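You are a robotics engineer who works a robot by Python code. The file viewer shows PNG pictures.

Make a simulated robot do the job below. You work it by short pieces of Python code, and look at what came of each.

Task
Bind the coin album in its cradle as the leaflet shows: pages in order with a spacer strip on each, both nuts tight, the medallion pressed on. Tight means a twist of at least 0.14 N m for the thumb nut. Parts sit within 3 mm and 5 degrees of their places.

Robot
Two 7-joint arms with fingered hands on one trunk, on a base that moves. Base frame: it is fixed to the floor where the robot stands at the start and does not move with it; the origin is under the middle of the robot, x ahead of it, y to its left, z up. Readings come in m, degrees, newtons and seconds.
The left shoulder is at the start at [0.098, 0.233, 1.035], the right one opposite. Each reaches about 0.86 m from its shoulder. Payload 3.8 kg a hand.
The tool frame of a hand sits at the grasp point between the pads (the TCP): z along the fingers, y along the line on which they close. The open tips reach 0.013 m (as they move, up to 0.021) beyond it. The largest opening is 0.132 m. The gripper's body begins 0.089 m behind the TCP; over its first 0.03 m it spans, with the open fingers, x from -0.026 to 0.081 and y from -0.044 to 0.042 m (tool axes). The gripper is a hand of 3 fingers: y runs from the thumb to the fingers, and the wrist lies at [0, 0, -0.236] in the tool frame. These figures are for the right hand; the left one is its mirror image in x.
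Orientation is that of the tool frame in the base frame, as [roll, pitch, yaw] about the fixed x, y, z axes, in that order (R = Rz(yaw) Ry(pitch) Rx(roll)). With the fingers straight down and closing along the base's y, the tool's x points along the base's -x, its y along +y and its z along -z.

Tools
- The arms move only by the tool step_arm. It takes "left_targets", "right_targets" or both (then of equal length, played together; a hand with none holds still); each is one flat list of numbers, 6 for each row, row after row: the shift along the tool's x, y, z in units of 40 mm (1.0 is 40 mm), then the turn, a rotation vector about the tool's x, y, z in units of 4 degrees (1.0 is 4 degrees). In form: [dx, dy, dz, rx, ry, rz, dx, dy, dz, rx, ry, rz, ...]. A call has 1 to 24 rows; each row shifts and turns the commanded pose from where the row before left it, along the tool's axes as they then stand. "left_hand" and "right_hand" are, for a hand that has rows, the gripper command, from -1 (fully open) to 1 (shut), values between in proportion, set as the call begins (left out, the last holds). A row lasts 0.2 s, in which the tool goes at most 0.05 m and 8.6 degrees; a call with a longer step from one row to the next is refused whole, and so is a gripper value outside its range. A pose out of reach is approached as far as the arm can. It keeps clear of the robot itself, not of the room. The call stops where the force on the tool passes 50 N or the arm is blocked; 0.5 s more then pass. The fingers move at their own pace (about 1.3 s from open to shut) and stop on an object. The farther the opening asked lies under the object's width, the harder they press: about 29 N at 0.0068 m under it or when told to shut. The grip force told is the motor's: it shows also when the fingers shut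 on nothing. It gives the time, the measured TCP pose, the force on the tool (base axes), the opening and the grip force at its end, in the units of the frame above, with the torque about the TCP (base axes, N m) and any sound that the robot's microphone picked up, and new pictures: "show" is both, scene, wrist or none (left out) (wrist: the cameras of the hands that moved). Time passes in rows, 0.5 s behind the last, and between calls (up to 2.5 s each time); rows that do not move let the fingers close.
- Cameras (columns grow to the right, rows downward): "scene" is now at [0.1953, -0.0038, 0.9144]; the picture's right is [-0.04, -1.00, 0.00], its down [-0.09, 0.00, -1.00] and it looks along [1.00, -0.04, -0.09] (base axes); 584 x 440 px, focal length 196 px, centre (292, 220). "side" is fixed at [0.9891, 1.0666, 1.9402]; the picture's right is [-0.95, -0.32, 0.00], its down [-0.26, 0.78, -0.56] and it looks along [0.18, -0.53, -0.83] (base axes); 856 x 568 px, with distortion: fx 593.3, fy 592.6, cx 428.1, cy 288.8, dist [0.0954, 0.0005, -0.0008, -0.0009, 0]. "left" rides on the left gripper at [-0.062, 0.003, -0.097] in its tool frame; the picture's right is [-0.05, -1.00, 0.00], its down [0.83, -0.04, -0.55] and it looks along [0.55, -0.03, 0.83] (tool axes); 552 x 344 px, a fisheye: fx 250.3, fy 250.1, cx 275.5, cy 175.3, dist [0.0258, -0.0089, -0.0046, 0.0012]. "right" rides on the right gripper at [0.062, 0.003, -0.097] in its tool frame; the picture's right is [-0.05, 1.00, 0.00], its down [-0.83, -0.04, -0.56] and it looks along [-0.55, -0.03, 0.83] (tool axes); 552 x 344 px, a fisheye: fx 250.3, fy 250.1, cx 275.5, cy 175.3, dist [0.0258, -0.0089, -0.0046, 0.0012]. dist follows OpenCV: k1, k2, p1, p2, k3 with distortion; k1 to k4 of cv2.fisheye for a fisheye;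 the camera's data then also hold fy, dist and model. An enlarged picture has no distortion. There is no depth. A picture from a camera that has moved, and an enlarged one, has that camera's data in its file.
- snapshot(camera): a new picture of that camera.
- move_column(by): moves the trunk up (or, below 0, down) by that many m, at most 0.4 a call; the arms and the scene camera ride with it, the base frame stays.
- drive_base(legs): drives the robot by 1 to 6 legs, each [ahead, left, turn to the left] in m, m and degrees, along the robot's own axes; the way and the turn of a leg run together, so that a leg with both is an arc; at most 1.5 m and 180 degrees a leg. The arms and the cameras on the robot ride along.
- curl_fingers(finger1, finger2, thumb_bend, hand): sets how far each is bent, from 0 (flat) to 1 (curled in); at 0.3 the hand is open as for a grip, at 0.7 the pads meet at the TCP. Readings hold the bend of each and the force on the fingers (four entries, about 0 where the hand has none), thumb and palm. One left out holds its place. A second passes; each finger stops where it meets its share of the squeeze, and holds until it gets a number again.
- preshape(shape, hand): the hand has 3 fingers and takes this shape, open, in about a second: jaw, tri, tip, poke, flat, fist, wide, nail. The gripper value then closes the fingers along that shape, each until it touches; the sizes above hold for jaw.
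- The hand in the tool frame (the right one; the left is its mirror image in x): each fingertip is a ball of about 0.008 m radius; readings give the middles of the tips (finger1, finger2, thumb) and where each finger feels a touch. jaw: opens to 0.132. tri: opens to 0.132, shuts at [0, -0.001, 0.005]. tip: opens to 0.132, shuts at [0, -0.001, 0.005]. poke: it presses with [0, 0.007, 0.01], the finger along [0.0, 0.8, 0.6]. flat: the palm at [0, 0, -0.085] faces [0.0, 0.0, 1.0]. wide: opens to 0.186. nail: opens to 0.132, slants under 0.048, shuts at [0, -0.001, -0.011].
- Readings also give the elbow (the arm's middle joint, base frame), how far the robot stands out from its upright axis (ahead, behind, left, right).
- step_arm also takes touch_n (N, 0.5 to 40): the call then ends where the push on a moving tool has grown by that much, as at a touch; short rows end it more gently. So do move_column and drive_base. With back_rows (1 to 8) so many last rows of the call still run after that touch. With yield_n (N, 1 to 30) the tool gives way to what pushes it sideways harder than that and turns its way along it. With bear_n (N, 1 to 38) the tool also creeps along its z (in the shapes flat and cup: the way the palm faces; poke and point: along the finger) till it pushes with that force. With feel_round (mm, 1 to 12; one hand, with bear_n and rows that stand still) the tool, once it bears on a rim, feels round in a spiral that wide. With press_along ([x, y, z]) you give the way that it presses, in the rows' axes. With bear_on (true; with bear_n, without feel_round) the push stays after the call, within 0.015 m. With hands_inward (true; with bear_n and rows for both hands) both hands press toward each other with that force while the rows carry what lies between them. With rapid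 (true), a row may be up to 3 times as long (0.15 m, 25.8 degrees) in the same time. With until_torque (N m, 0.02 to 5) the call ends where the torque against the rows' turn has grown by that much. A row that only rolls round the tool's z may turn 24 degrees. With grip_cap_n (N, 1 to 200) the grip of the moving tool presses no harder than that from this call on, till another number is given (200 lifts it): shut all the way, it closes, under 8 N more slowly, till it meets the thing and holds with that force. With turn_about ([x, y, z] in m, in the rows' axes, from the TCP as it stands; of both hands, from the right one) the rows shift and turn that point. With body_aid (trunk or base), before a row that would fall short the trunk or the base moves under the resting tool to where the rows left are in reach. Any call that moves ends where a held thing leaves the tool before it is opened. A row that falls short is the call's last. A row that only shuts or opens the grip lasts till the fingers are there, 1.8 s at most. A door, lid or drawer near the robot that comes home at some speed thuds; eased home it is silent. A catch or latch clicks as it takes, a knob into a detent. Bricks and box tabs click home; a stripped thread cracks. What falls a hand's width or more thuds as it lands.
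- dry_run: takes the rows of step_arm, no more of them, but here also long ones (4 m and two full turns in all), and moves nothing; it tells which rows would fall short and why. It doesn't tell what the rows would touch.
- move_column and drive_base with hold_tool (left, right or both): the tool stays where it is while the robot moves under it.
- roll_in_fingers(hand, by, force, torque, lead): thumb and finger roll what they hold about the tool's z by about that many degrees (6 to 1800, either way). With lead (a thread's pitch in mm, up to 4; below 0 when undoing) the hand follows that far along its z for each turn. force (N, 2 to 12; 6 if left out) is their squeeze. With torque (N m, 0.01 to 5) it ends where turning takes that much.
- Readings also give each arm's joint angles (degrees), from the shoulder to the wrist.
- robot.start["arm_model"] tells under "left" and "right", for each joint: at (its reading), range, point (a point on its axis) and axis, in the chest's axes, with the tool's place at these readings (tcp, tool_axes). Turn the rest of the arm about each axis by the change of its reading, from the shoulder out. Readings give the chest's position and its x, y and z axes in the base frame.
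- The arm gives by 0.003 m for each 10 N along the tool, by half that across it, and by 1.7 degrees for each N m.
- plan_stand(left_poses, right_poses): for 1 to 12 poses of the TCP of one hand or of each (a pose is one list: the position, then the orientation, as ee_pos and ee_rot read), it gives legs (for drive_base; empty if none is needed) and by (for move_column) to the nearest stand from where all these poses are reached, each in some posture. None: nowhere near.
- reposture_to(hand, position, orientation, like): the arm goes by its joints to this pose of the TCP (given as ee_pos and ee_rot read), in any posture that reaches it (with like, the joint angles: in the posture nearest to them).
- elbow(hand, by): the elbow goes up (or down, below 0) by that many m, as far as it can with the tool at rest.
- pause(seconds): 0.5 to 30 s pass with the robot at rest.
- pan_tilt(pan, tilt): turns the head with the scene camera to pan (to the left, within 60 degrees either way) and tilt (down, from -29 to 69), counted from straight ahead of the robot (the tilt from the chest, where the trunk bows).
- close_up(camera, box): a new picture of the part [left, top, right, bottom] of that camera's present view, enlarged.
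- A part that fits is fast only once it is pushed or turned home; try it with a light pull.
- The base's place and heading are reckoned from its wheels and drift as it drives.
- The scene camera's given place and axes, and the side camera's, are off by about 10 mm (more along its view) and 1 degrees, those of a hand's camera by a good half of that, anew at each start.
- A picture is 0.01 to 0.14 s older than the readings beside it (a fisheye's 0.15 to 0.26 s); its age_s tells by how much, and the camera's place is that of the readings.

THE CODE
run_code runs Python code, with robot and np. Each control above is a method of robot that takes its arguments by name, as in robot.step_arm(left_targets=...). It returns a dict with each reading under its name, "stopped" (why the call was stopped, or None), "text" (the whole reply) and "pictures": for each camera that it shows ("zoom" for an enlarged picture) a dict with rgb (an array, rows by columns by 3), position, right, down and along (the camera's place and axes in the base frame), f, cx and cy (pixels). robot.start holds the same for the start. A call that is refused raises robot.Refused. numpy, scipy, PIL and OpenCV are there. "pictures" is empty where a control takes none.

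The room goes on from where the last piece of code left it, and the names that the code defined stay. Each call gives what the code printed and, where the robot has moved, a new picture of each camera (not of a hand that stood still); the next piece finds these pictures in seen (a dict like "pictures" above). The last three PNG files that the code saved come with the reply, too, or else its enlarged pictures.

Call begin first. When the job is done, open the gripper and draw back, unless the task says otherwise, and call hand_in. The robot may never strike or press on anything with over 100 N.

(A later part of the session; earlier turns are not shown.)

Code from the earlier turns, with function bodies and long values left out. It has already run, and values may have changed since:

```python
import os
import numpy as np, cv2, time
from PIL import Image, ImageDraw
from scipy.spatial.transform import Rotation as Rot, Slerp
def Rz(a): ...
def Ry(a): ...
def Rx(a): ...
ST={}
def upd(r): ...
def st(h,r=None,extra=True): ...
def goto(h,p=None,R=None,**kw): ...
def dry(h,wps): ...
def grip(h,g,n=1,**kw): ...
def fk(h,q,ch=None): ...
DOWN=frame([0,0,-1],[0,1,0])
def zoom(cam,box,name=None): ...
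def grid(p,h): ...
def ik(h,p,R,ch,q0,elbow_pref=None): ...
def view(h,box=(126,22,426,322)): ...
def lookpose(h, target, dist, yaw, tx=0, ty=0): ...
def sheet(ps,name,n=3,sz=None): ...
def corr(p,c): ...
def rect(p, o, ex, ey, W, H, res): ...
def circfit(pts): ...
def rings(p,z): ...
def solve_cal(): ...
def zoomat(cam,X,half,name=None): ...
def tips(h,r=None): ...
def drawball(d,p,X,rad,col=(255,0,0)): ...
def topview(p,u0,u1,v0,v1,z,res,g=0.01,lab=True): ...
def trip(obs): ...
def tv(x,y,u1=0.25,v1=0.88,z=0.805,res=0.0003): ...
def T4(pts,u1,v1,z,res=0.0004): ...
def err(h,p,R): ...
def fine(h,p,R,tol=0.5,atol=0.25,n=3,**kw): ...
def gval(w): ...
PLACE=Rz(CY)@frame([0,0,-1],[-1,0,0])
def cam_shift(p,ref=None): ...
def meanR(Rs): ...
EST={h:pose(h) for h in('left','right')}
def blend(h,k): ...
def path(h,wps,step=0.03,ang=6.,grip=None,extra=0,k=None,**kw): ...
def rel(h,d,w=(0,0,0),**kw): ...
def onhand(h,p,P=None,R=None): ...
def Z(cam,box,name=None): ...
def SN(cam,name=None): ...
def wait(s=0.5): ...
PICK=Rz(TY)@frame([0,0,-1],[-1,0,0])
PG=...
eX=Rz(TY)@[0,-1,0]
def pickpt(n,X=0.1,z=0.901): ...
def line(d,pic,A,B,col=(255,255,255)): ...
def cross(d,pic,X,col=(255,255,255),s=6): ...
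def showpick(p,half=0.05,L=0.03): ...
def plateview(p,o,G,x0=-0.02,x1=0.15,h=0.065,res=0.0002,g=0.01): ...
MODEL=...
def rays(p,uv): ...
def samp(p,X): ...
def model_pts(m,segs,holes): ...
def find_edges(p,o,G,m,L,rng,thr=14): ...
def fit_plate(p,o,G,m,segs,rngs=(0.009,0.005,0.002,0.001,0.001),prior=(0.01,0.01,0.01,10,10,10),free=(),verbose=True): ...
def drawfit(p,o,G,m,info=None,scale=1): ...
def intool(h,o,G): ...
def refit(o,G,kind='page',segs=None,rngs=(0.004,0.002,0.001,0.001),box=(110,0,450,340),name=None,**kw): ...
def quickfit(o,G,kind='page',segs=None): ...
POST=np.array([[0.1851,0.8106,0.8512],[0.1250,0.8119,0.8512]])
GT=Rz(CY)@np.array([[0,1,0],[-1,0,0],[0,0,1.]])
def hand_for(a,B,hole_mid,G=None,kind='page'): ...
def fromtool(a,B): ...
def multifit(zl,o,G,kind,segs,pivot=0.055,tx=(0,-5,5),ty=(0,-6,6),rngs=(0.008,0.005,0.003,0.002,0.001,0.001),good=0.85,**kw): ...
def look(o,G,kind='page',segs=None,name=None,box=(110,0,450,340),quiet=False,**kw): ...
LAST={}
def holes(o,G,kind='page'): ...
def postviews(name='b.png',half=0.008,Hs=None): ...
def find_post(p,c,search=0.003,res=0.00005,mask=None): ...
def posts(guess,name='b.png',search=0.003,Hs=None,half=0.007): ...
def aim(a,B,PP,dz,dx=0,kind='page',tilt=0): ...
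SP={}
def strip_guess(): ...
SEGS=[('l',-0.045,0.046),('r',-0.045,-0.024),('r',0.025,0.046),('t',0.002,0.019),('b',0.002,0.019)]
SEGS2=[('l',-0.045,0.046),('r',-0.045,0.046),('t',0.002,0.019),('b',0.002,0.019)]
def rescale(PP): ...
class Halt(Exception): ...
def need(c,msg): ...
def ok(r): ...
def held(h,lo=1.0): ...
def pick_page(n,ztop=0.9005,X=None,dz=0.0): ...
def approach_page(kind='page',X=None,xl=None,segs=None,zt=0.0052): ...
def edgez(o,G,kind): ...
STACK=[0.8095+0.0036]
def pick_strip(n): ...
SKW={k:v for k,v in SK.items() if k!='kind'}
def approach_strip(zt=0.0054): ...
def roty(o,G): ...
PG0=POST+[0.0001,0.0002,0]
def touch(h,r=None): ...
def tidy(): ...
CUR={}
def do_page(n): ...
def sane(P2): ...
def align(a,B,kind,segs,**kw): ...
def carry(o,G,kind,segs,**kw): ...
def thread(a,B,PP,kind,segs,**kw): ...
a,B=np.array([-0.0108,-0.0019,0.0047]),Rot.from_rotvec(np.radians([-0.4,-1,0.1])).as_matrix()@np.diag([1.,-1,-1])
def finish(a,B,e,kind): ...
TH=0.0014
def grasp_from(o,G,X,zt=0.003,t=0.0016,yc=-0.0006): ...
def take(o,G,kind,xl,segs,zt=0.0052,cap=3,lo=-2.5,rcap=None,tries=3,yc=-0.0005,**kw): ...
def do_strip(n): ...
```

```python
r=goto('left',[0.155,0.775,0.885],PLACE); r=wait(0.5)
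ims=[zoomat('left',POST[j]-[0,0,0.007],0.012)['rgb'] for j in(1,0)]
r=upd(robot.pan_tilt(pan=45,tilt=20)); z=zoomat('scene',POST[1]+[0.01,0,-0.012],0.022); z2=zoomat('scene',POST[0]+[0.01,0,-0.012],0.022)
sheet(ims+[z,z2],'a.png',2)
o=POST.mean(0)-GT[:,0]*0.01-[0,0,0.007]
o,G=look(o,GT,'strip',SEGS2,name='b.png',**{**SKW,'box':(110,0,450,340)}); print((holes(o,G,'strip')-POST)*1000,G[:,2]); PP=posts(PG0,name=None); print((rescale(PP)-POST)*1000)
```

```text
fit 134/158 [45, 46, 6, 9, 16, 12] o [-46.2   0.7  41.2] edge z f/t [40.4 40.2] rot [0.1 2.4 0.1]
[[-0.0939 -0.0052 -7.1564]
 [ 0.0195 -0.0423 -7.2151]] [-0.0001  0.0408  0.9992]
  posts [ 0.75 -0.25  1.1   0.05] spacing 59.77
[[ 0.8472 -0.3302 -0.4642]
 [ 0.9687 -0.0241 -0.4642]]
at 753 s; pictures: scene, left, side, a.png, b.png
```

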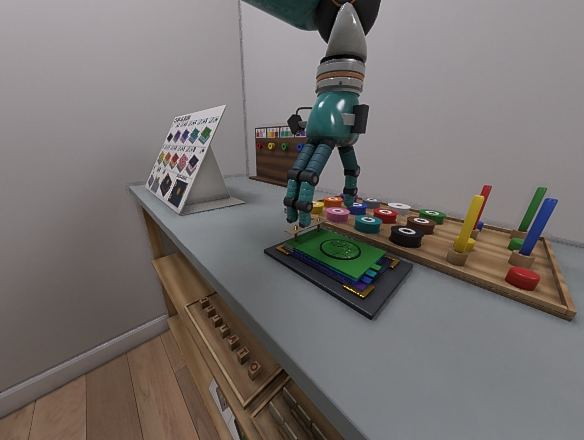

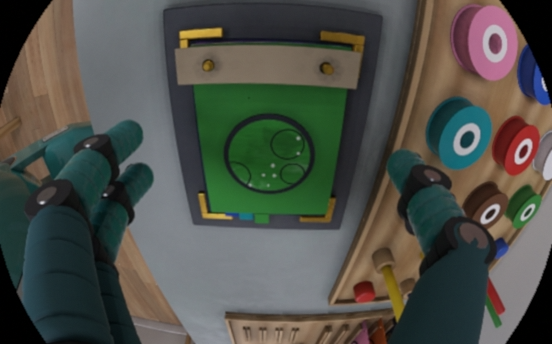

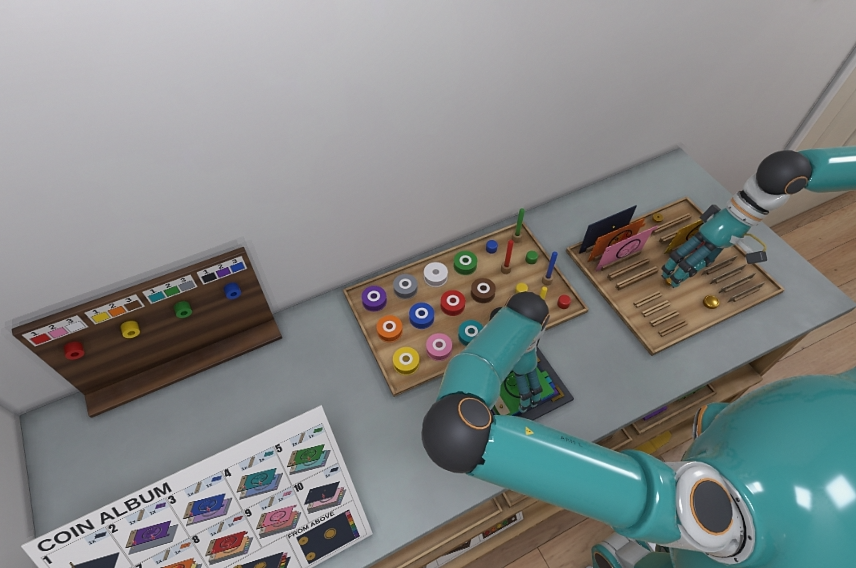

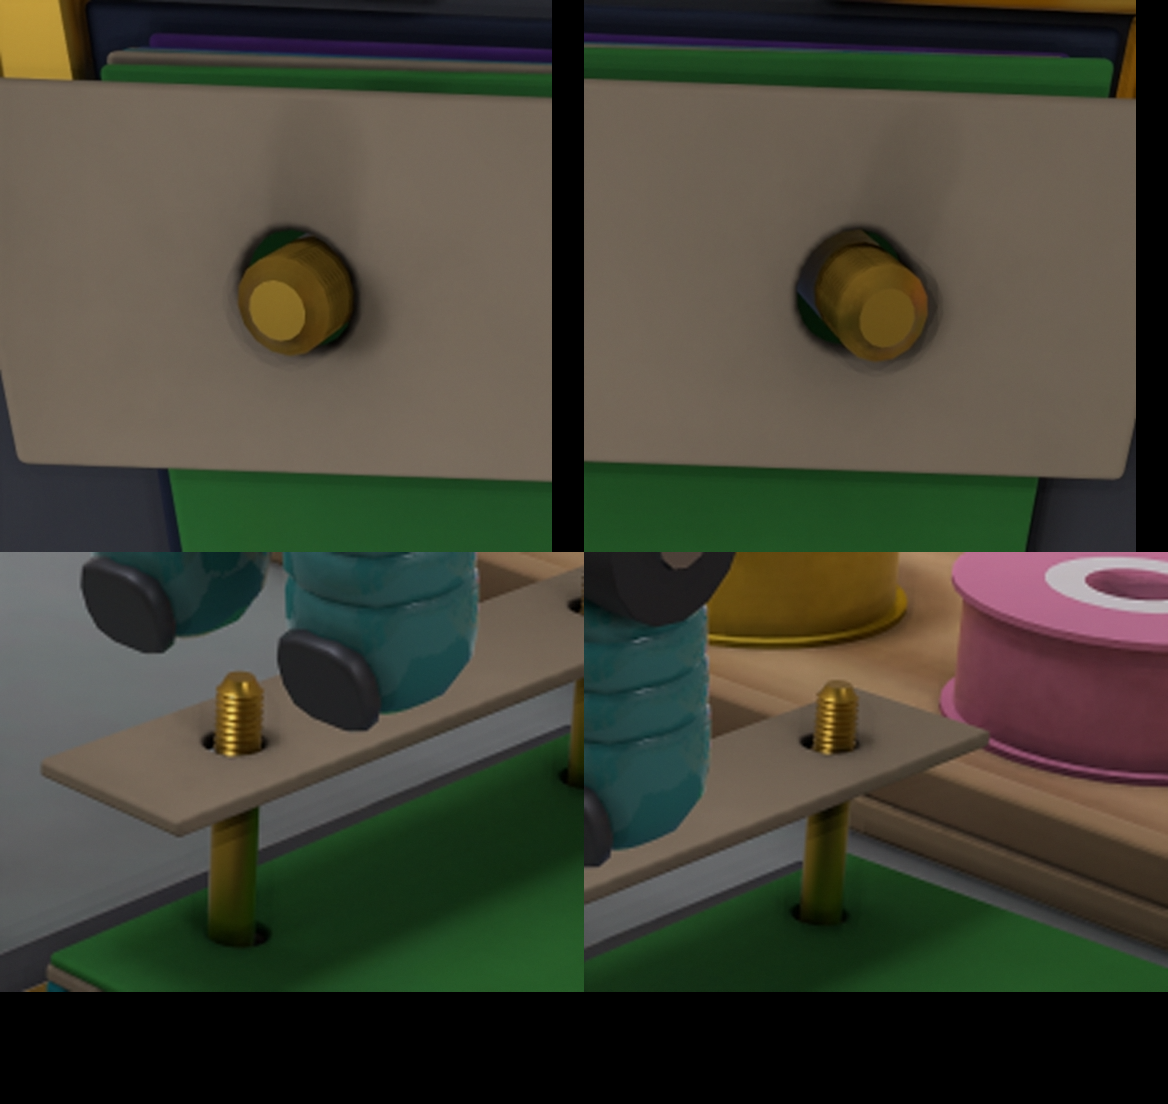

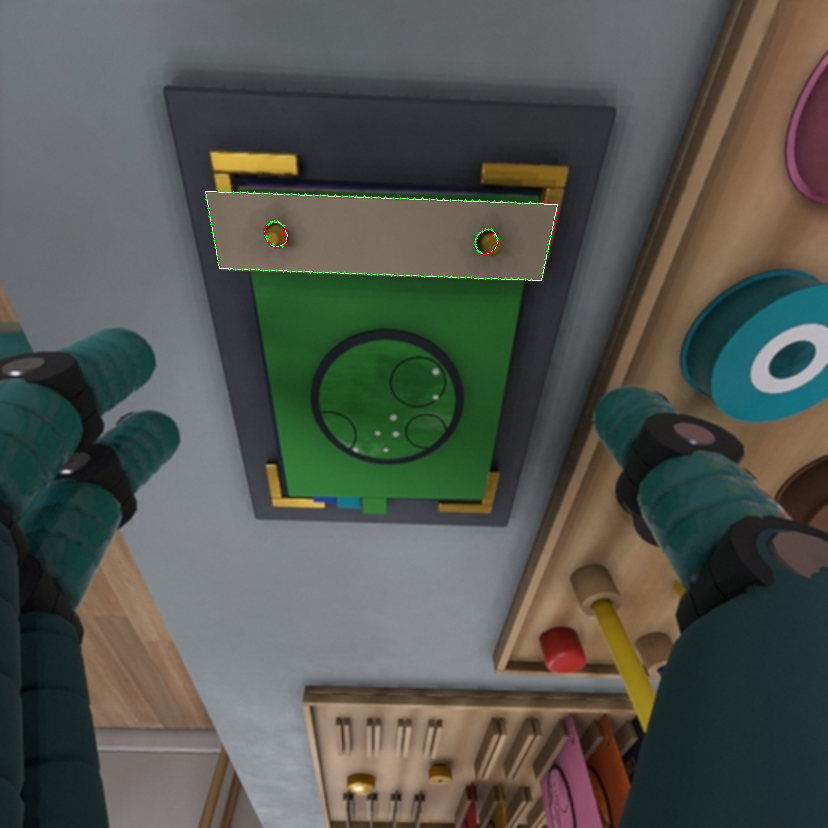

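```python
H=holes(o,G,'strip'); a0=np.array([-0.0107,-0.0005,0.0040]); B0=np.diag([1.,-1,-1])
ph,Rh=hand_for(a0,B0,H.mean(0),GT,'strip')
r=path('left',[(ph+[0,0,0.025],Rh),(ph,Rh)],step=0.006,grip=gval(0.108),k=0); r=wait(0.5); touch('left'); print(r['left_fingertips'])
o,G=look(o,G,'strip',SEGS2,name='b.png',**SKW)
for i in range(9):
    r=rel('left',[0.003 if i==0 else 0.0008,0,0],step=0.001,k=0); r=wait(0.5); touch('left')
    try: o,G=look(o,G,'strip',SEGS2,name='b.png',**SKW)
    except Exception as ex: print('no fit'); break
    Hn=holes(o,G,'strip'); print(np.round((Hn-POST).mean(0)*1000,2))
    if LAST['n']<0.6 or Hn[:,2].mean()<H[:,2].mean()-0.004: break
z=zoomat('scene',POST.mean(0)+[0,-0.01,-0.015],0.05,'a.png')
```

```text
left w 0.1086 ff 0.1 0.0 0.0 touch None F [ 0.  -0.4 -0.3] 
[[-0.0123, 0.062, 0.0049], [0.0119, 0.0614, 0.006], [-0.0005, -0.0633, 0.0042]]
  fit 137/158 [46, 46, 9, 9, 12, 15] o [-10.5   0.3   2.7] edge z f/t [3.6 4.2] rot [-0.4 -1.2 -0.2]
  left w 0.1086 ff 0.1 0.1 0.1 touch None F [ 1.5 -0.1  0. ] 
  fit 135/158 [46, 46, 9, 9, 13, 12] o [-10.2   3.4   3.5] edge z f/t [4.8 4.4] rot [ 0.2 -0.6 -0.6]
[-0.83 -0.46 -6.77]
  left w 0.1086 ff 0.0 0.0 0.1 touch None F [ 0.  -1.4 -0.1] 
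  fit 134/158 [46, 46, 9, 9, 10, 14] o [-10.3   3.6   3.5] edge z f/t [4.9 4.4] rot [ 0.3 -0.5 -0.6]
[-0.26 -0.33 -6.81]
  left w 0.1086 ff 0.0 0.0 0.1 touch None F [-0.4 -0.2 -0.1] 
  fit 136/158 [46, 46, 9, 9, 13, 13] o [-10.2   4.8   2.7] edge z f/t [4.1 3.5] rot [ 0.4 -0.6 -0.7]
[-0.63 -0.39 -6.01]
  left w 0.1086 ff 0.0 0.0 0.0 touch None F [-0.5 -1.5 -0.1] 
  fit 33/158 [3, 0, 0, 5, 11, 14] o [-10.9   4.5   3.3] edge z f/t [4.1 4.7] rot [-0.3 -0.6  0.3]
[ 0.33  0.32 -6.57]
at 761 s; pictures: scene, left, side, b.png, a.png
```

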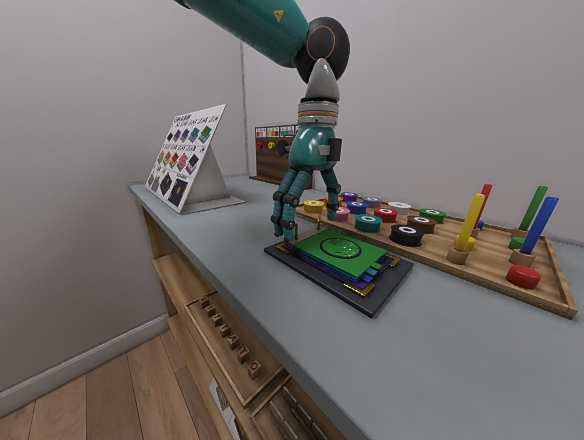

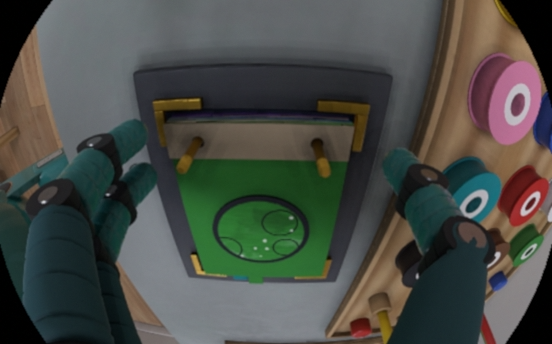

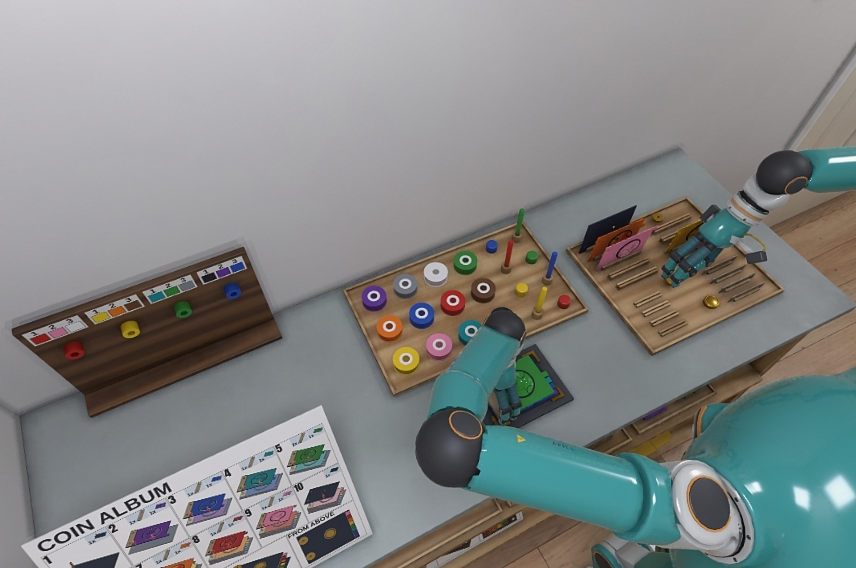

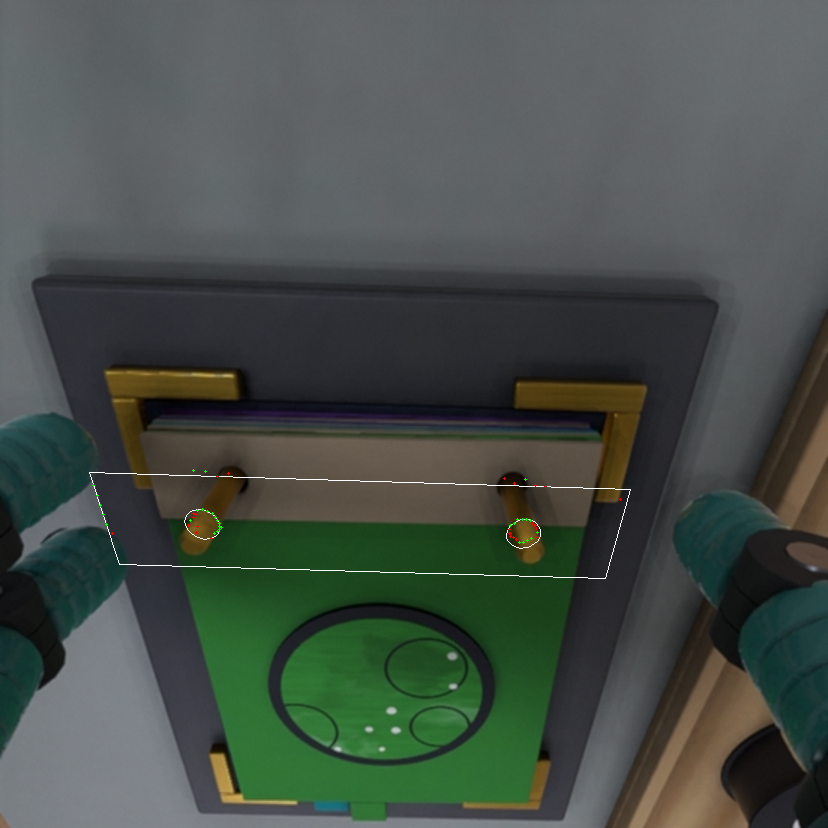

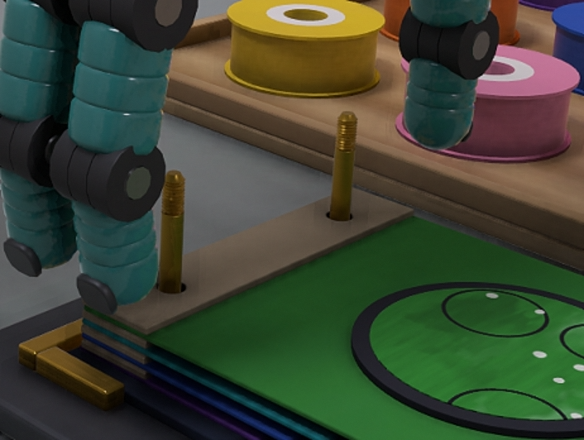

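```python
r=rel('left',[-0.004,0,0],k=0); r=rel('left',[0,0,0.035],step=0.01); r=goto('left',[0.15,0.80,0.97],PLACE,step=0.02); upd(robot.pan_tilt(pan=5,tilt=5))
def measure_thread(a,B,PP,kind,segs,**kw):
    o,G=look(*fromtool(a,B),kind,segs,name='a.png',**{**kw,'good':0.72}); H=holes(o,G,kind)
    P2=posts(PP,search=0.0025,Hs=H); need(sane(P2) or abs(np.linalg.norm(P2[0]-P2[1])-0.06)<0.0025,'posts'); P2=rescale(P2); e=(P2-H)*1000; print('  posts - holes',np.round(e.ravel(),2))
    need(e[:,2].min()>0.8 and np.abs(e[:,:2]).max()<1.35,'not threaded')
    return (*intool('left',o,G),P2,e/1000)
def thread(a,B,PP,kind,segs,**kw):
    H=holes(*fromtool(a,B),kind); e=(PP-H).mean(0); g=1.0 if kind=='strip' else 0.8
    r=path('left',[(EST['left'][0]+[e[0]*g,e[1]*g,-0.0003],None),(EST['left'][0]+[e[0]*g,e[1]*g,e[2]-0.0035],None)],step=0.0012,k=0,touch_n=2); touch('left'); ok(r); wait(0.5)
    a,B,PP,e=measure_thread(a,B,PP,kind,segs,**kw)
    for i in range(3):
        m=e.mean(0)
        if np.linalg.norm(m[:2])<0.0005 or m[2]>0.0062: break
        ok(rel('left',[m[0]*0.7,m[1]*0.7,-0.0008],k=0)); wait(0.5)
        a,B,PP,e=measure_thread(a,B,PP,kind,segs,**kw)
    return a,B,e
def seated(kind,ztop):
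    segs=SEGS2 if kind=='strip' else [('l',-0.044,0.045),('t',0.004,0.125),('b',0.004,0.125)]
    o=POST.mean(0)-GT[:,0]*MODEL[kind]['hx']; o[2]=ztop
    zl=Z('left',[150,0,410,260]); res=[]
    for dz in(0,0.006,0.012):
        try:
            oo,G,info=fit_plate(zl,o+[0,0,dz],GT,MODEL[kind],segs,rngs=(0.0025,0.0015,0.001),verbose=False,prior=(0.002,0.002,0.004,1,2,2)); res.append((int(info['inl'].sum()),round((oo[2]-ztop)*1000,1)))
        except Exception: pass
    print('  seat check (inliers, mm above expected)',res)
def finish(a,B,e,kind):
    t=MODEL[kind]['t']; H=holes(*fromtool(a,B),kind).mean(0); e=e.mean(0)
    P,R=EST['left']; tipz=(np.array(ST['r']['left_fingertips'])@R.T+P)[:,2].min()
    floor=0.812 if kind=='strip' else 0.8095
    dz=max(STACK[0]+0.006+t/2-H[2],floor+0.0108-tipz); print('  down %.4f'%dz); dz=min(dz,-0.0005)
    r=path('left',[(P+[e[0]*0.6,e[1]*0.6,max(dz,-0.001)],None),(P+[e[0]*0.6,e[1]*0.6,dz],None)],step=0.003,k=0,touch_n=2); touch('left')
    grip('left',gval(MODEL[kind]['H']+0.017),2); need(not held('left',0.5),'still touching')
    ok(rel('left',[0,0,0.035],step=0.01)); ok(goto('left',[0.155,0.79,0.90],PLACE)); wait(0.5)
    STACK[0]+=t; seated(kind,STACK[0])
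    z1=Z('left',[170,10,390,230]); upd(robot.pan_tilt(pan=35,tilt=20)); z2=zoomat('scene',[0.15,0.785,0.825],0.06); sheet([z1,z2],'c.png',2); upd(robot.pan_tilt(pan=5,tilt=5))
    ok(goto('left',[0.15,0.80,0.97],PLACE,step=0.02))
print(STACK)
do_page('yellow')
```

```text
[0.8239000000000002]
  right w 0.0081 ff 0.3 0.3 0.0 touch [[12.0, 30.9, -1.2], None, None] F [0.9 0.2 0.4] 
  right w 0.0 ff 6.4 5.2 11.5 touch [[11.2, -1.1, 4.3], [-11.7, 0.0, 4.8], [-0.2, -1.4, 4.4]] F [-0.1  0.1 -0.1] 
  right w 0.0 ff 6.4 5.8 12.4 touch [[11.2, 0.2, 3.9], [-11.9, 0.3, 3.7], [0.9, -2.0, 4.1]] F [-0.   0.4  0.6] 
  fit 212/226 [45, 30, 35, 61, 19, 22] o [-59.1  -0.8  63.8] edge z f/t [65.4 64.8] rot [ 0.3 -0.5 -0.5]
  fit 150/174 [44, 24, 19, 26, 17, 20] o [-61.6  -0.1  23.3] edge z f/t [25.  23.1] rot [ 1.2  0.1 -0.3]
  fit 152/174 [44, 25, 20, 26, 16, 21] o [-60.7  -0.1   8.7] edge z f/t [10.   8.6] rot [ 0.9  0.2 -0.2]
  fit 149/174 [44, 25, 19, 26, 16, 19] o [-60.1  -0.2  -1.3] edge z f/t [ 0.2 -0.8] rot [ 0.6 -0.2  0.2]
  fit 156/174 [45, 27, 20, 26, 17, 21] o [-62.2  -0.3   2.9] edge z f/t [4.6 3.3] rot [ 0.8 -0.3 -0. ]
  aligned after 1 [ 0.3 -0.2 -0.1] [5.5 4.1]
  left w 0.0937 ff 1.8 1.4 2.2 touch [[-10.5, 48.6, 5.0], [12.2, 48.2, 5.0], [0.4, -47.3, 4.0]] F [ 0.4  1.1 -0.2] 
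  fit 148/174 [45, 21, 19, 26, 17, 20] o [-61.8  -1.9   4.6] edge z f/t [5.6 4.2] rot [0.8 0.5 0.4]
  left w 0.0928 ff 1.4 1.1 2.4 touch [[-11.0, 47.2, 5.0], [12.7, 47.1, 5.0], [0.3, -49.5, 2.9]] F [ 0.4 -0.7 -0.2] 
  fit 154/174 [45, 25, 20, 26, 16, 22] o [-61.7  -2.    3.6] edge z f/t [5.3 3.6] rot [1.  0.  0.3]
  fit 151/174 [45, 23, 20, 26, 16, 21] o [-61.7  -2.    3.6] edge z f/t [5.3 3.6] rot [ 1.  -0.   0.4]
  left w 0.0927 ff 1.4 1.1 2.4 touch [[-11.8, 47.3, 5.1], [11.9, 47.3, 5.2], [-0.6, -48.6, 3.0]] F [-0.5 -0.2  0.2] 
  fit 176/197 [45, 26, 40, 26, 21, 18] o [-61.7  -2.2   2.7] edge z f/t [5.4 3.6] rot [ 1.1 -0.9  0.4]
  fit 177/197 [42, 28, 40, 26, 24, 17] o [-61.8  -2.3   2.8] edge z f/t [5.3 3.8] rot [ 0.9 -0.9  0.5]
  fit 169/197 [44, 29, 31, 26, 24, 15] o [-61.8  -2.2   2.7] edge z f/t [5.4 3.6] rot [ 1.  -0.9  0.4]
  posts [1.2  0.2  0.85 0.5 ] spacing 60.47
  holes - posts [-0.97 -0.03  3.   -0.98 -0.36  2.9 ]
  fit 167/197 [35, 27, 40, 26, 24, 15] o [-61.7  -2.3   2.7] edge z f/t [5.4 3.7] rot [ 1.  -0.9  0.5]
  posts [ 0.38 -0.55  0.91 -0.41] spacing 59.60
  holes - posts [0.43 0.82 4.17 0.44 1.   4.22]
  fit 177/197 [43, 30, 40, 26, 24, 14] o [-61.8  -2.2   2.7] edge z f/t [5.4 3.7] rot [ 1.  -0.9  0.5]
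  posts [0.17 0.48 0.59 0.49] spacing 59.70
  holes - posts [ 0.46 -0.6   4.08  0.47 -0.42  4.06]
  left w 0.0927 ff 1.3 1.2 2.4 touch [[-11.7, 46.8, 5.3], [12.3, 46.4, 5.0], [-0.7, -49.9, 3.0]] F [ 0.6 -0.1  0.4] 
  fit 161/197 [42, 28, 39, 26, 14, 12] o [-61.8  -2.3   2.7] edge z f/t [5.3 3.7] rot [ 0.9 -0.9  0.4]
  posts [ 1.53 -0.13  0.5  -0.19] spacing 61.15
  posts - holes [ 0.45  0.1   5.11  0.44 -0.14  5.03]
  down -0.0171
  left w 0.0913 ff 1.1 0.9 2.2 touch [[-10.9, 47.1, 4.2], [11.7, 47.2, 5.5], [-0.8, -48.3, 4.3]] F [ 0.3  0.  -0.7] 
  seat check (inliers, mm above expected) [(195, np.float64(1.9)), (195, np.float64(1.9)), (143, np.float64(6.8))]
at 830 s; pictures: scene, right, left, side, d.png
```

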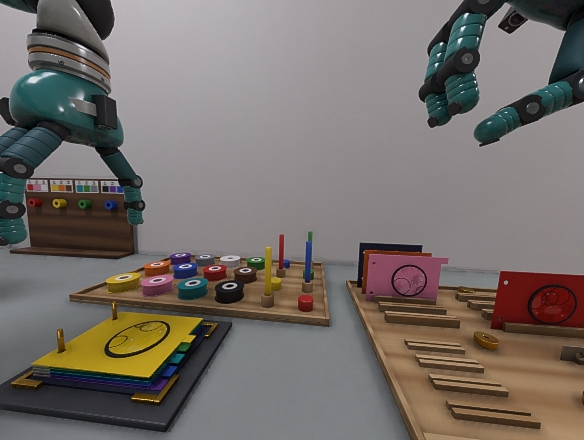

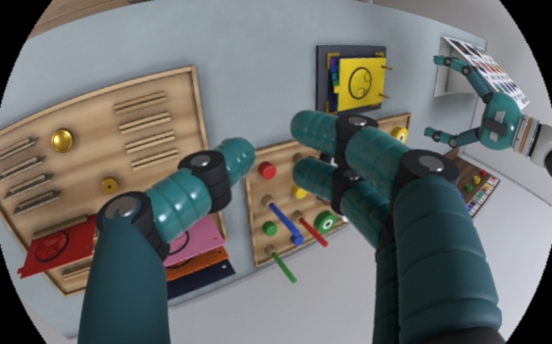

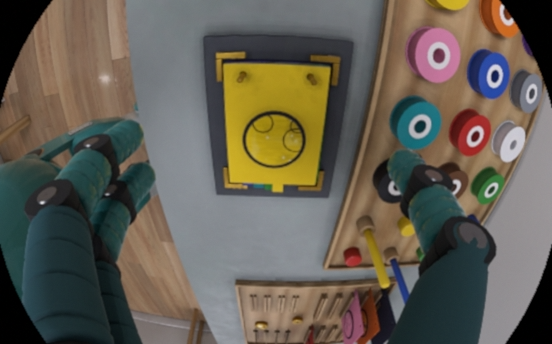

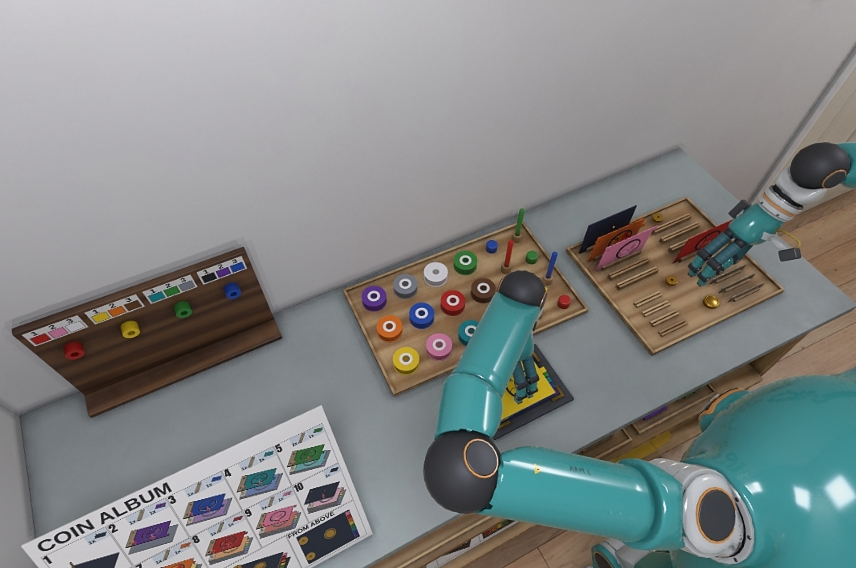

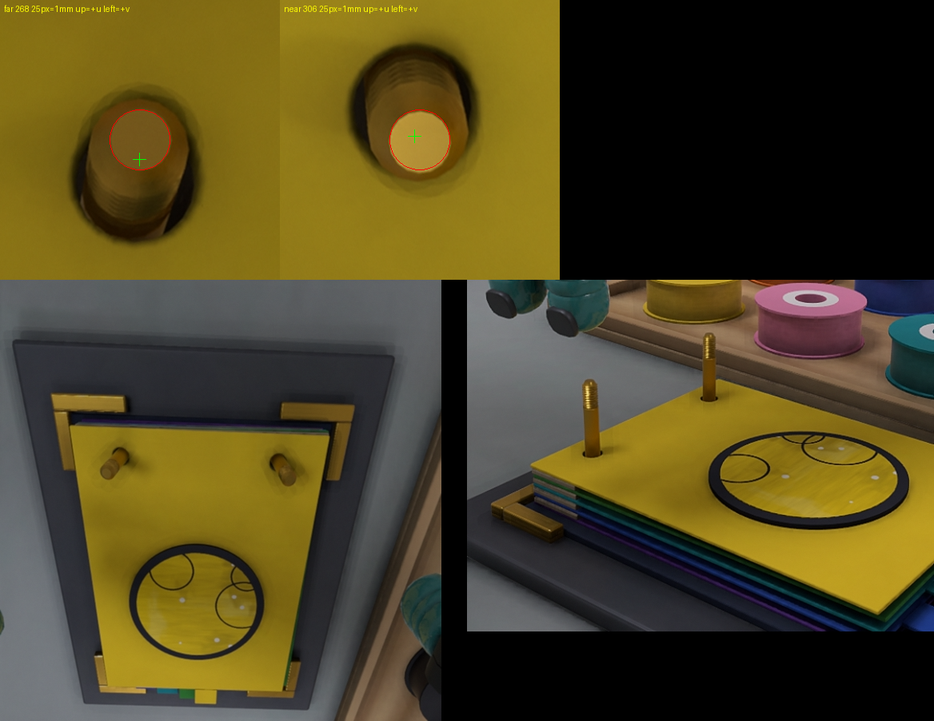

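```python
p=SP['R1']; t=dry('right',[([0.14,0.3,0.99],Rz(50)@DOWN),(p+[0,0,0.06],PICK),(p,PICK)])['text']; print(t.split('\n')[0]); need('every row' in t,'reach')
r=path('right',[([0.14,0.3,0.99],Rz(50)@DOWN),(p+[0,0,0.06],PICK)],grip=gval(0.010)); r=goto('right',p+[0,0,0.025],PICK,step=0.01,k=0.4); wait(0.5); st('right'); print(err('right',*EST['right']))
pic=zoomat('right',p,0.075); im=Image.fromarray(pic['rgb']); d=ImageDraw.Draw(im)
for n in('R1','R2','R3','R4'):
    for s in(-0.048,0,0.048): cross(d,pic,SP[n]+[-0.0006,-0.0006,0]+eX*s,s=4)
im.resize((828,828),Image.BICUBIC).save('a.png')
```

```text
every row is in reach
right: p=[0.1106 0.171  0.8483] z=[-0.002  0.    -1.   ] y=[-0.999  0.033  0.002] F=[-0.3  0.3 -0.7] w=0.0096 g=0.2 q=[81.1, 104.0, -67.2, 128.5, 94.2, -72.6, -132.0] stop=None
(array([ 0.4149, -0.1895, -0.16  ]), array([ 0.0018,  0.06  , -0.18  ]))
at 836 s; pictures: scene, right, side, a.png
```

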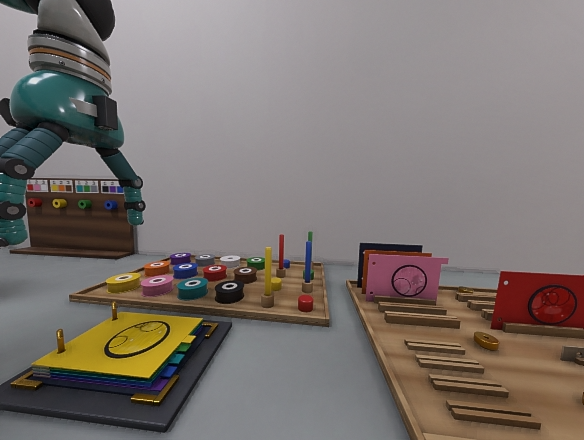

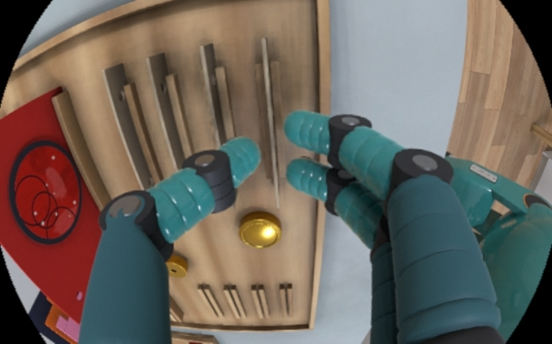

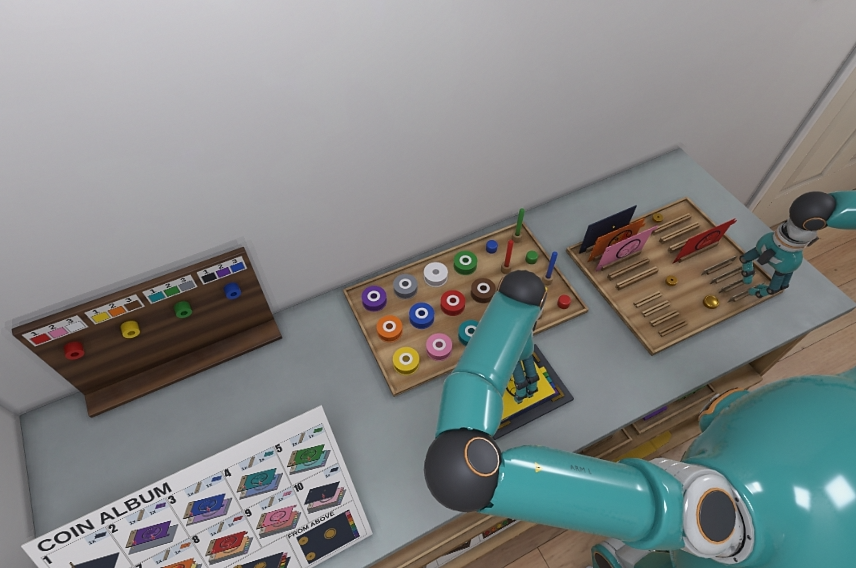

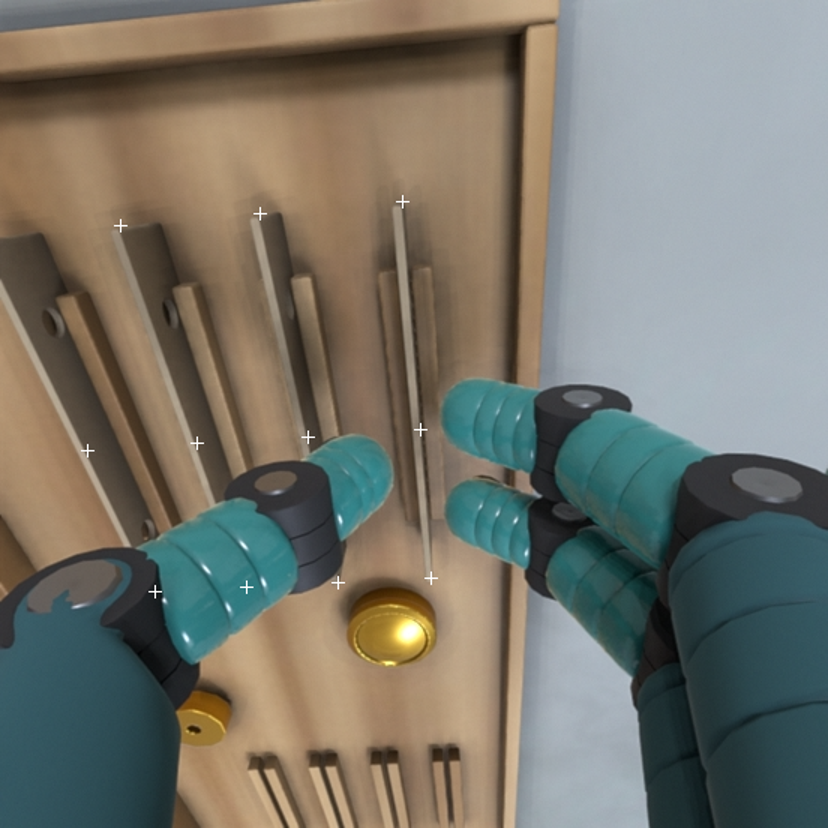

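```python
for n in('R1','R2','R3','R4'): SP[n]=SP[n]+[0.0004,0.0006,0.0003]
r=rel('right',[0,0,0.06])
do_strip('R1')
```

```text
right w 0.0078 ff 0.1 0.0 0.0 touch None F [-0.4  0.9  0.2] 
  right w 0.0003 ff 5.7 5.1 7.9 touch [[10.9, 3.0, 8.3], [-12.2, 3.5, 7.0], [-0.3, -0.7, 3.7]] F [-2.1  0.2  0.4] 
  right w 0.0003 ff 4.8 4.8 9.6 touch [[10.8, 1.6, 5.0], [-12.4, 1.9, 4.9], [0.3, -1.1, 4.7]] F [0.3 0.3 0.2] 
  fit 102/134 [18, 22, 9, 9, 24, 20] o [-9.1 -1.2 44.5] edge z f/t [45.3 44.8] rot [ 0.3  2.5 -0.2]
  fit 120/134 [42, 22, 9, 9, 21, 17] o [-10.6  -0.5  18.6] edge z f/t [20.1 19.5] rot [ 0.4 -0.8  0.5]
  fit 119/134 [44, 22, 9, 9, 20, 15] o [-9.8  0.2  3. ] edge z f/t [4.7 3.2] rot [ 0.9  0.4 -0.1]
  aligned after 2 [ 0.1  0.4 -0.4] [6.  4.3]
  left w 0.0926 ff 1.4 1.6 2.4 touch [[-9.1, 47.6, 5.7], [11.1, 48.7, 5.2], [-0.1, -48.3, 3.8]] F [-0.6 -0.1  0.3] 
  fit 113/134 [44, 22, 6, 8, 17, 16] o [-10.6  -1.3   4.3] edge z f/t [5.8 4.5] rot [ 0.8  0.8 -0.2]
  left w 0.0926 ff 1.2 1.4 2.7 touch [[-8.5, 48.1, 4.9], [11.0, 46.6, 4.6], [-0.2, -47.7, 3.7]] F [-0.1  0.4 -0.7] 
  fit 111/134 [41, 22, 5, 9, 18, 16] o [-10.6  -1.5   4.3] edge z f/t [5.7 4.4] rot [ 0.8  1.6 -0.3]
  fit 112/134 [40, 22, 5, 9, 20, 16] o [-10.6  -1.5   4.2] edge z f/t [5.6 4.3] rot [ 0.8  1.5 -0.3]
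  left w 0.0926 ff 1.2 1.5 2.6 touch [[-9.2, 48.3, 5.0], [11.5, 46.9, 4.3], [-0.3, -48.8, 4.0]] F [ 0.2 -0.6  0. ] 
  fit 125/158 [29, 46, 6, 9, 17, 18] o [-10.5  -1.5   4.5] edge z f/t [5.6 4.6] rot [ 0.6  2.  -0.3]
  fit 126/158 [32, 45, 6, 8, 15, 20] o [-10.4  -1.4   4.6] edge z f/t [5.9 4.4] rot [ 0.9  2.6 -0.5]
  posts [ 1.05 -0.35  0.4  -0.3 ] spacing 60.76
  fit 132/158 [44, 46, 5, 7, 15, 15] o [-10.4  -1.4   4.5] edge z f/t [5.8 4.4] rot [ 0.8  2.6 -0.4]
  posts [-0.29  0.45  0.03  0.03] spacing 59.79
  holes - posts [ 0.96 -0.05  4.36  0.97  0.42  4.44]
  fit 133/158 [43, 46, 5, 7, 15, 17] o [-10.4  -1.4   4.5] edge z f/t [5.7 4.4] rot [ 0.8  2.6 -0.5]
  posts [-0.85  0.68 -0.28  0.69] spacing 59.55
  holes - posts [ 0.93 -0.04  4.74  0.93 -0.27  4.75]
  fit 133/158 [44, 46, 5, 7, 15, 16] o [-10.4  -1.4   4.6] edge z f/t [5.7 4.5] rot [ 0.8  2.6 -0.4]
  posts [-0.39  0.57  0.02  0.47] spacing 59.70
  holes - posts [-0.2  -0.08  4.38 -0.2  -0.15  4.45]
  left w 0.0926 ff 1.2 1.4 2.6 touch [[-9.0, 47.8, 4.8], [11.1, 46.6, 4.5], [-0.5, -47.1, 3.7]] F [-0.3 -0.3  0. ] 
  fit 124/158 [45, 46, 6, 4, 13, 10] o [-10.3  -1.5   4.5] edge z f/t [5.7 4.4] rot [ 0.8  2.6 -0.3]
  posts [-0.14 -0.61 -0.42 -0.68] spacing 60.40
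  posts - holes [-0.01 -0.43  4.07 -0.01 -0.42  4.  ]
  down -0.0155
  left w 0.092 ff 1.0 1.2 1.9 touch [[-9.4, 47.5, 4.8], [11.6, 46.9, 5.0], [0.2, -48.8, -2.7]] F [-1.   1.1  1. ] 
  seat check (inliers, mm above expected) [(130, np.float64(1.7)), (130, np.float64(1.6)), (107, np.float64(9.1))]
at 895 s; pictures: scene, right, side, d.png
```

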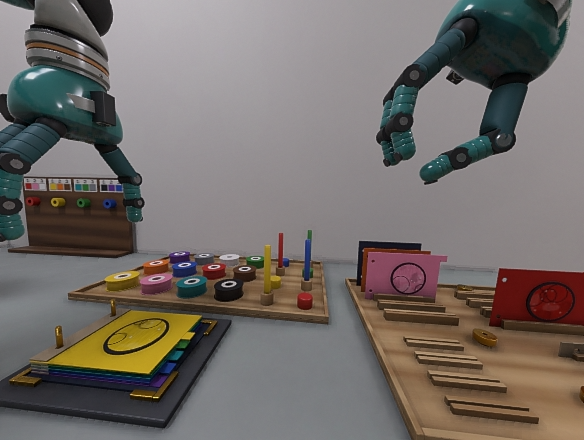

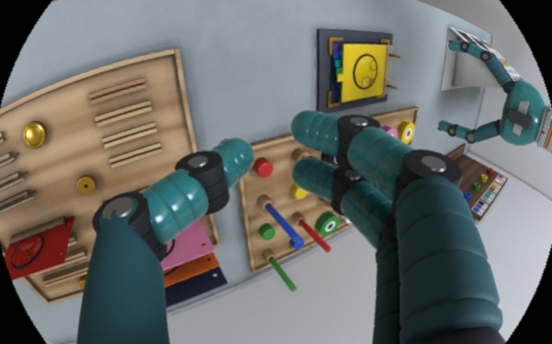

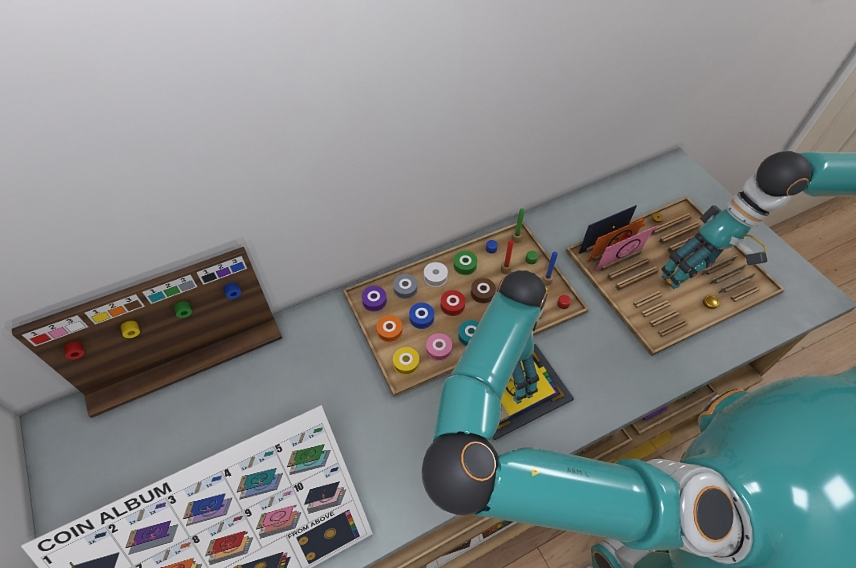

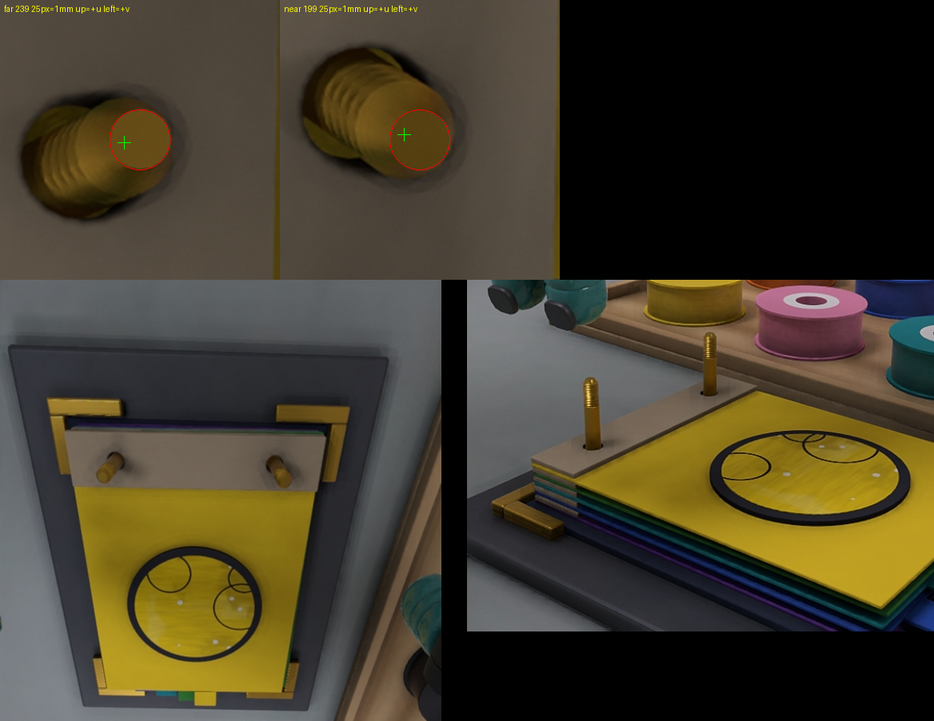

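```python
import inspect
print(PG); print(SP); print(STACK); print(MODEL)
do_page('orange')
```

```text
{'green': (0.2537, 0.4245), 'blue': (0.2846, 0.4237), 'pink': (0.3156, 0.423), 'orange': (0.3467, 0.4223), 'red': (0.2495, 0.2509), 'yellow': (0.2805, 0.2502), 'purple': (0.3116, 0.2493), 'teal': (0.3427, 0.2483)}
{'L1': array([0.1148, 0.3716, 0.8235]), 'R1': array([0.1103, 0.1718, 0.8238]), 'L2': array([0.1431, 0.3708, 0.8235]), 'R2': array([0.1384, 0.171 , 0.8238]), 'L3': array([0.1714, 0.37  , 0.8235]), 'R3': array([0.1665, 0.1702, 0.8238]), 'L4': array([0.1997, 0.3692, 0.8235]), 'R4': array([0.1946, 0.1694, 0.8238])}
[0.8275000000000002]
{'page': {'W': 0.1297, 'H': 0.0957, 'hx': 0.01, 'hr': 0.0032, 't': 0.0016}, 'strip': {'W': 0.0198, 'H': 0.0957, 'hx': 0.01, 'hr': 0.0032, 't': 0.002}, 'cover': {'W': 0.136, 'H': 0.106, 'hx': 0.012, 'hr': 0.0032, 't': 0.003}}
  right w 0.0085 ff 0.2 0.2 0.0 touch None F [0.3 0.3 0.6] 
  right w 0.0 ff 6.0 7.0 12.9 touch [[12.9, 1.3, 4.4], [-10.7, 1.2, 4.7], [0.1, 0.8, 3.7]] F [ 0.2 -0.4  0.3] 
  right w 0.0 ff 6.1 6.6 12.7 touch [[12.2, 1.1, 3.9], [-11.3, 1.1, 5.0], [-0.3, -0.7, 3.2]] F [-0.   0.7 -0.1] 
  fit 220/226 [45, 29, 37, 61, 24, 24] o [-59.6   0.5  66.7] edge z f/t [67.1 65.3] rot [ 1.1  1.2 -1. ]
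  fit 145/174 [45, 23, 19, 26, 16, 16] o [-62.2  -0.2  23.2] edge z f/t [24.7 24. ] rot [ 0.4 -0.3 -0. ]
  fit 153/174 [45, 23, 20, 26, 16, 23] o [-61.   -0.    7.3] edge z f/t [9.1 7.9] rot [ 0.7 -0.4 -0.1]
  fit 149/174 [44, 26, 20, 24, 16, 19] o [-60.4  -0.1   0. ] edge z f/t [ 1.2 -0.4] rot [ 1.   0.4 -0.3]
  fit 145/174 [45, 21, 20, 24, 16, 19] o [-60.8  -0.4   3.1] edge z f/t [4.7 2.7] rot [1.2 0.2 0.2]
  aligned after 0 [-0.1  0.3  0.4] [5.2 3.5]
  left w 0.094 ff 1.4 1.6 2.2 touch [[-10.7, 47.6, 5.6], [12.4, 48.7, 4.9], [-0.2, -48.0, 3.0]] F [0.5 0.1 0. ] 
  fit 147/174 [44, 21, 20, 26, 16, 20] o [-61.1  -1.8   3.1] edge z f/t [4.7 3.2] rot [ 0.9 -0.   0.5]
  left w 0.0935 ff 1.1 1.6 2.5 touch [[-11.4, 47.4, 4.0], [12.1, 47.7, 5.1], [-0.3, -48.8, 3.8]] F [0.7 0.1 0. ] 
  fit 148/174 [45, 21, 20, 26, 16, 20] o [-61.   -2.2   1.9] edge z f/t [4.8 4. ] rot [ 0.5 -1.6  0.4]
  fit 147/174 [45, 23, 20, 25, 15, 19] o [-61.   -2.2   1.9] edge z f/t [4.9 3.8] rot [ 0.6 -1.6  0.4]
  left w 0.0934 ff 1.2 1.5 2.5 touch [[-11.7, 46.3, 4.8], [11.8, 46.8, 4.9], [-0.4, -49.8, 3.4]] F [ 0.6  0.8 -0.2] 
  fit 176/197 [43, 28, 39, 26, 24, 16] o [-61.   -2.2   1.2] edge z f/t [5.4 3.7] rot [ 1.  -2.4  0.4]
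  fit 174/197 [41, 27, 40, 26, 24, 16] o [-61.   -2.2   1.2] edge z f/t [5.4 3.8] rot [ 0.9 -2.4  0.4]
  fit 161/197 [45, 29, 23, 26, 24, 14] o [-61.   -2.2   1.2] edge z f/t [5.3 3.8] rot [ 0.9 -2.4  0.4]
  posts [0.8  0.15 1.25 0.25] spacing 59.67
  holes - posts [-0.88  0.15  4.11 -0.88 -0.    4.16]
  fit 161/197 [45, 27, 25, 26, 24, 14] o [-61.   -2.2   1.2] edge z f/t [5.3 3.8] rot [ 0.9 -2.4  0.4]
  posts [ 1.8  -0.01  2.02  0.25] spacing 59.90
  holes - posts [-0.9   0.11  3.73 -0.9  -0.03  3.75]
  fit 172/197 [45, 25, 40, 26, 23, 13] o [-61.   -2.2   1.2] edge z f/t [5.3 3.8] rot [ 0.9 -2.4  0.4]
  posts [0.95 0.04 1.62 0.37] spacing 59.45
  holes - posts [ 0.18  0.07  4.49  0.17 -0.06  4.42]
  left w 0.0934 ff 1.2 1.5 2.6 touch [[-11.1, 47.1, 4.2], [12.0, 47.3, 5.3], [-0.2, -48.4, 3.4]] F [ 0.2 -0.4 -0.5] 
  fit 155/197 [36, 29, 40, 21, 13, 16] o [-61.2  -2.2   0.8] edge z f/t [5.3 3.6] rot [ 1.  -2.7  0.5]
  posts [1.82 0.46 1.54 0.82] spacing 60.40
  posts - holes [0.11 0.33 3.63 0.12 0.43 3.77]
  down -0.0127
  left w 0.0934 ff 1.1 1.4 2.5 touch [[-12.0, 47.2, 5.5], [11.4, 46.8, 5.4], [0.2, -49.3, 2.9]] F [0.1 0.7 0.4] 
  seat check (inliers, mm above expected) [(187, np.float64(-0.2)), (187, np.float64(-0.2)), (96, np.float64(11.0))]
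at 957 s; pictures: scene, right, side, d.png
```

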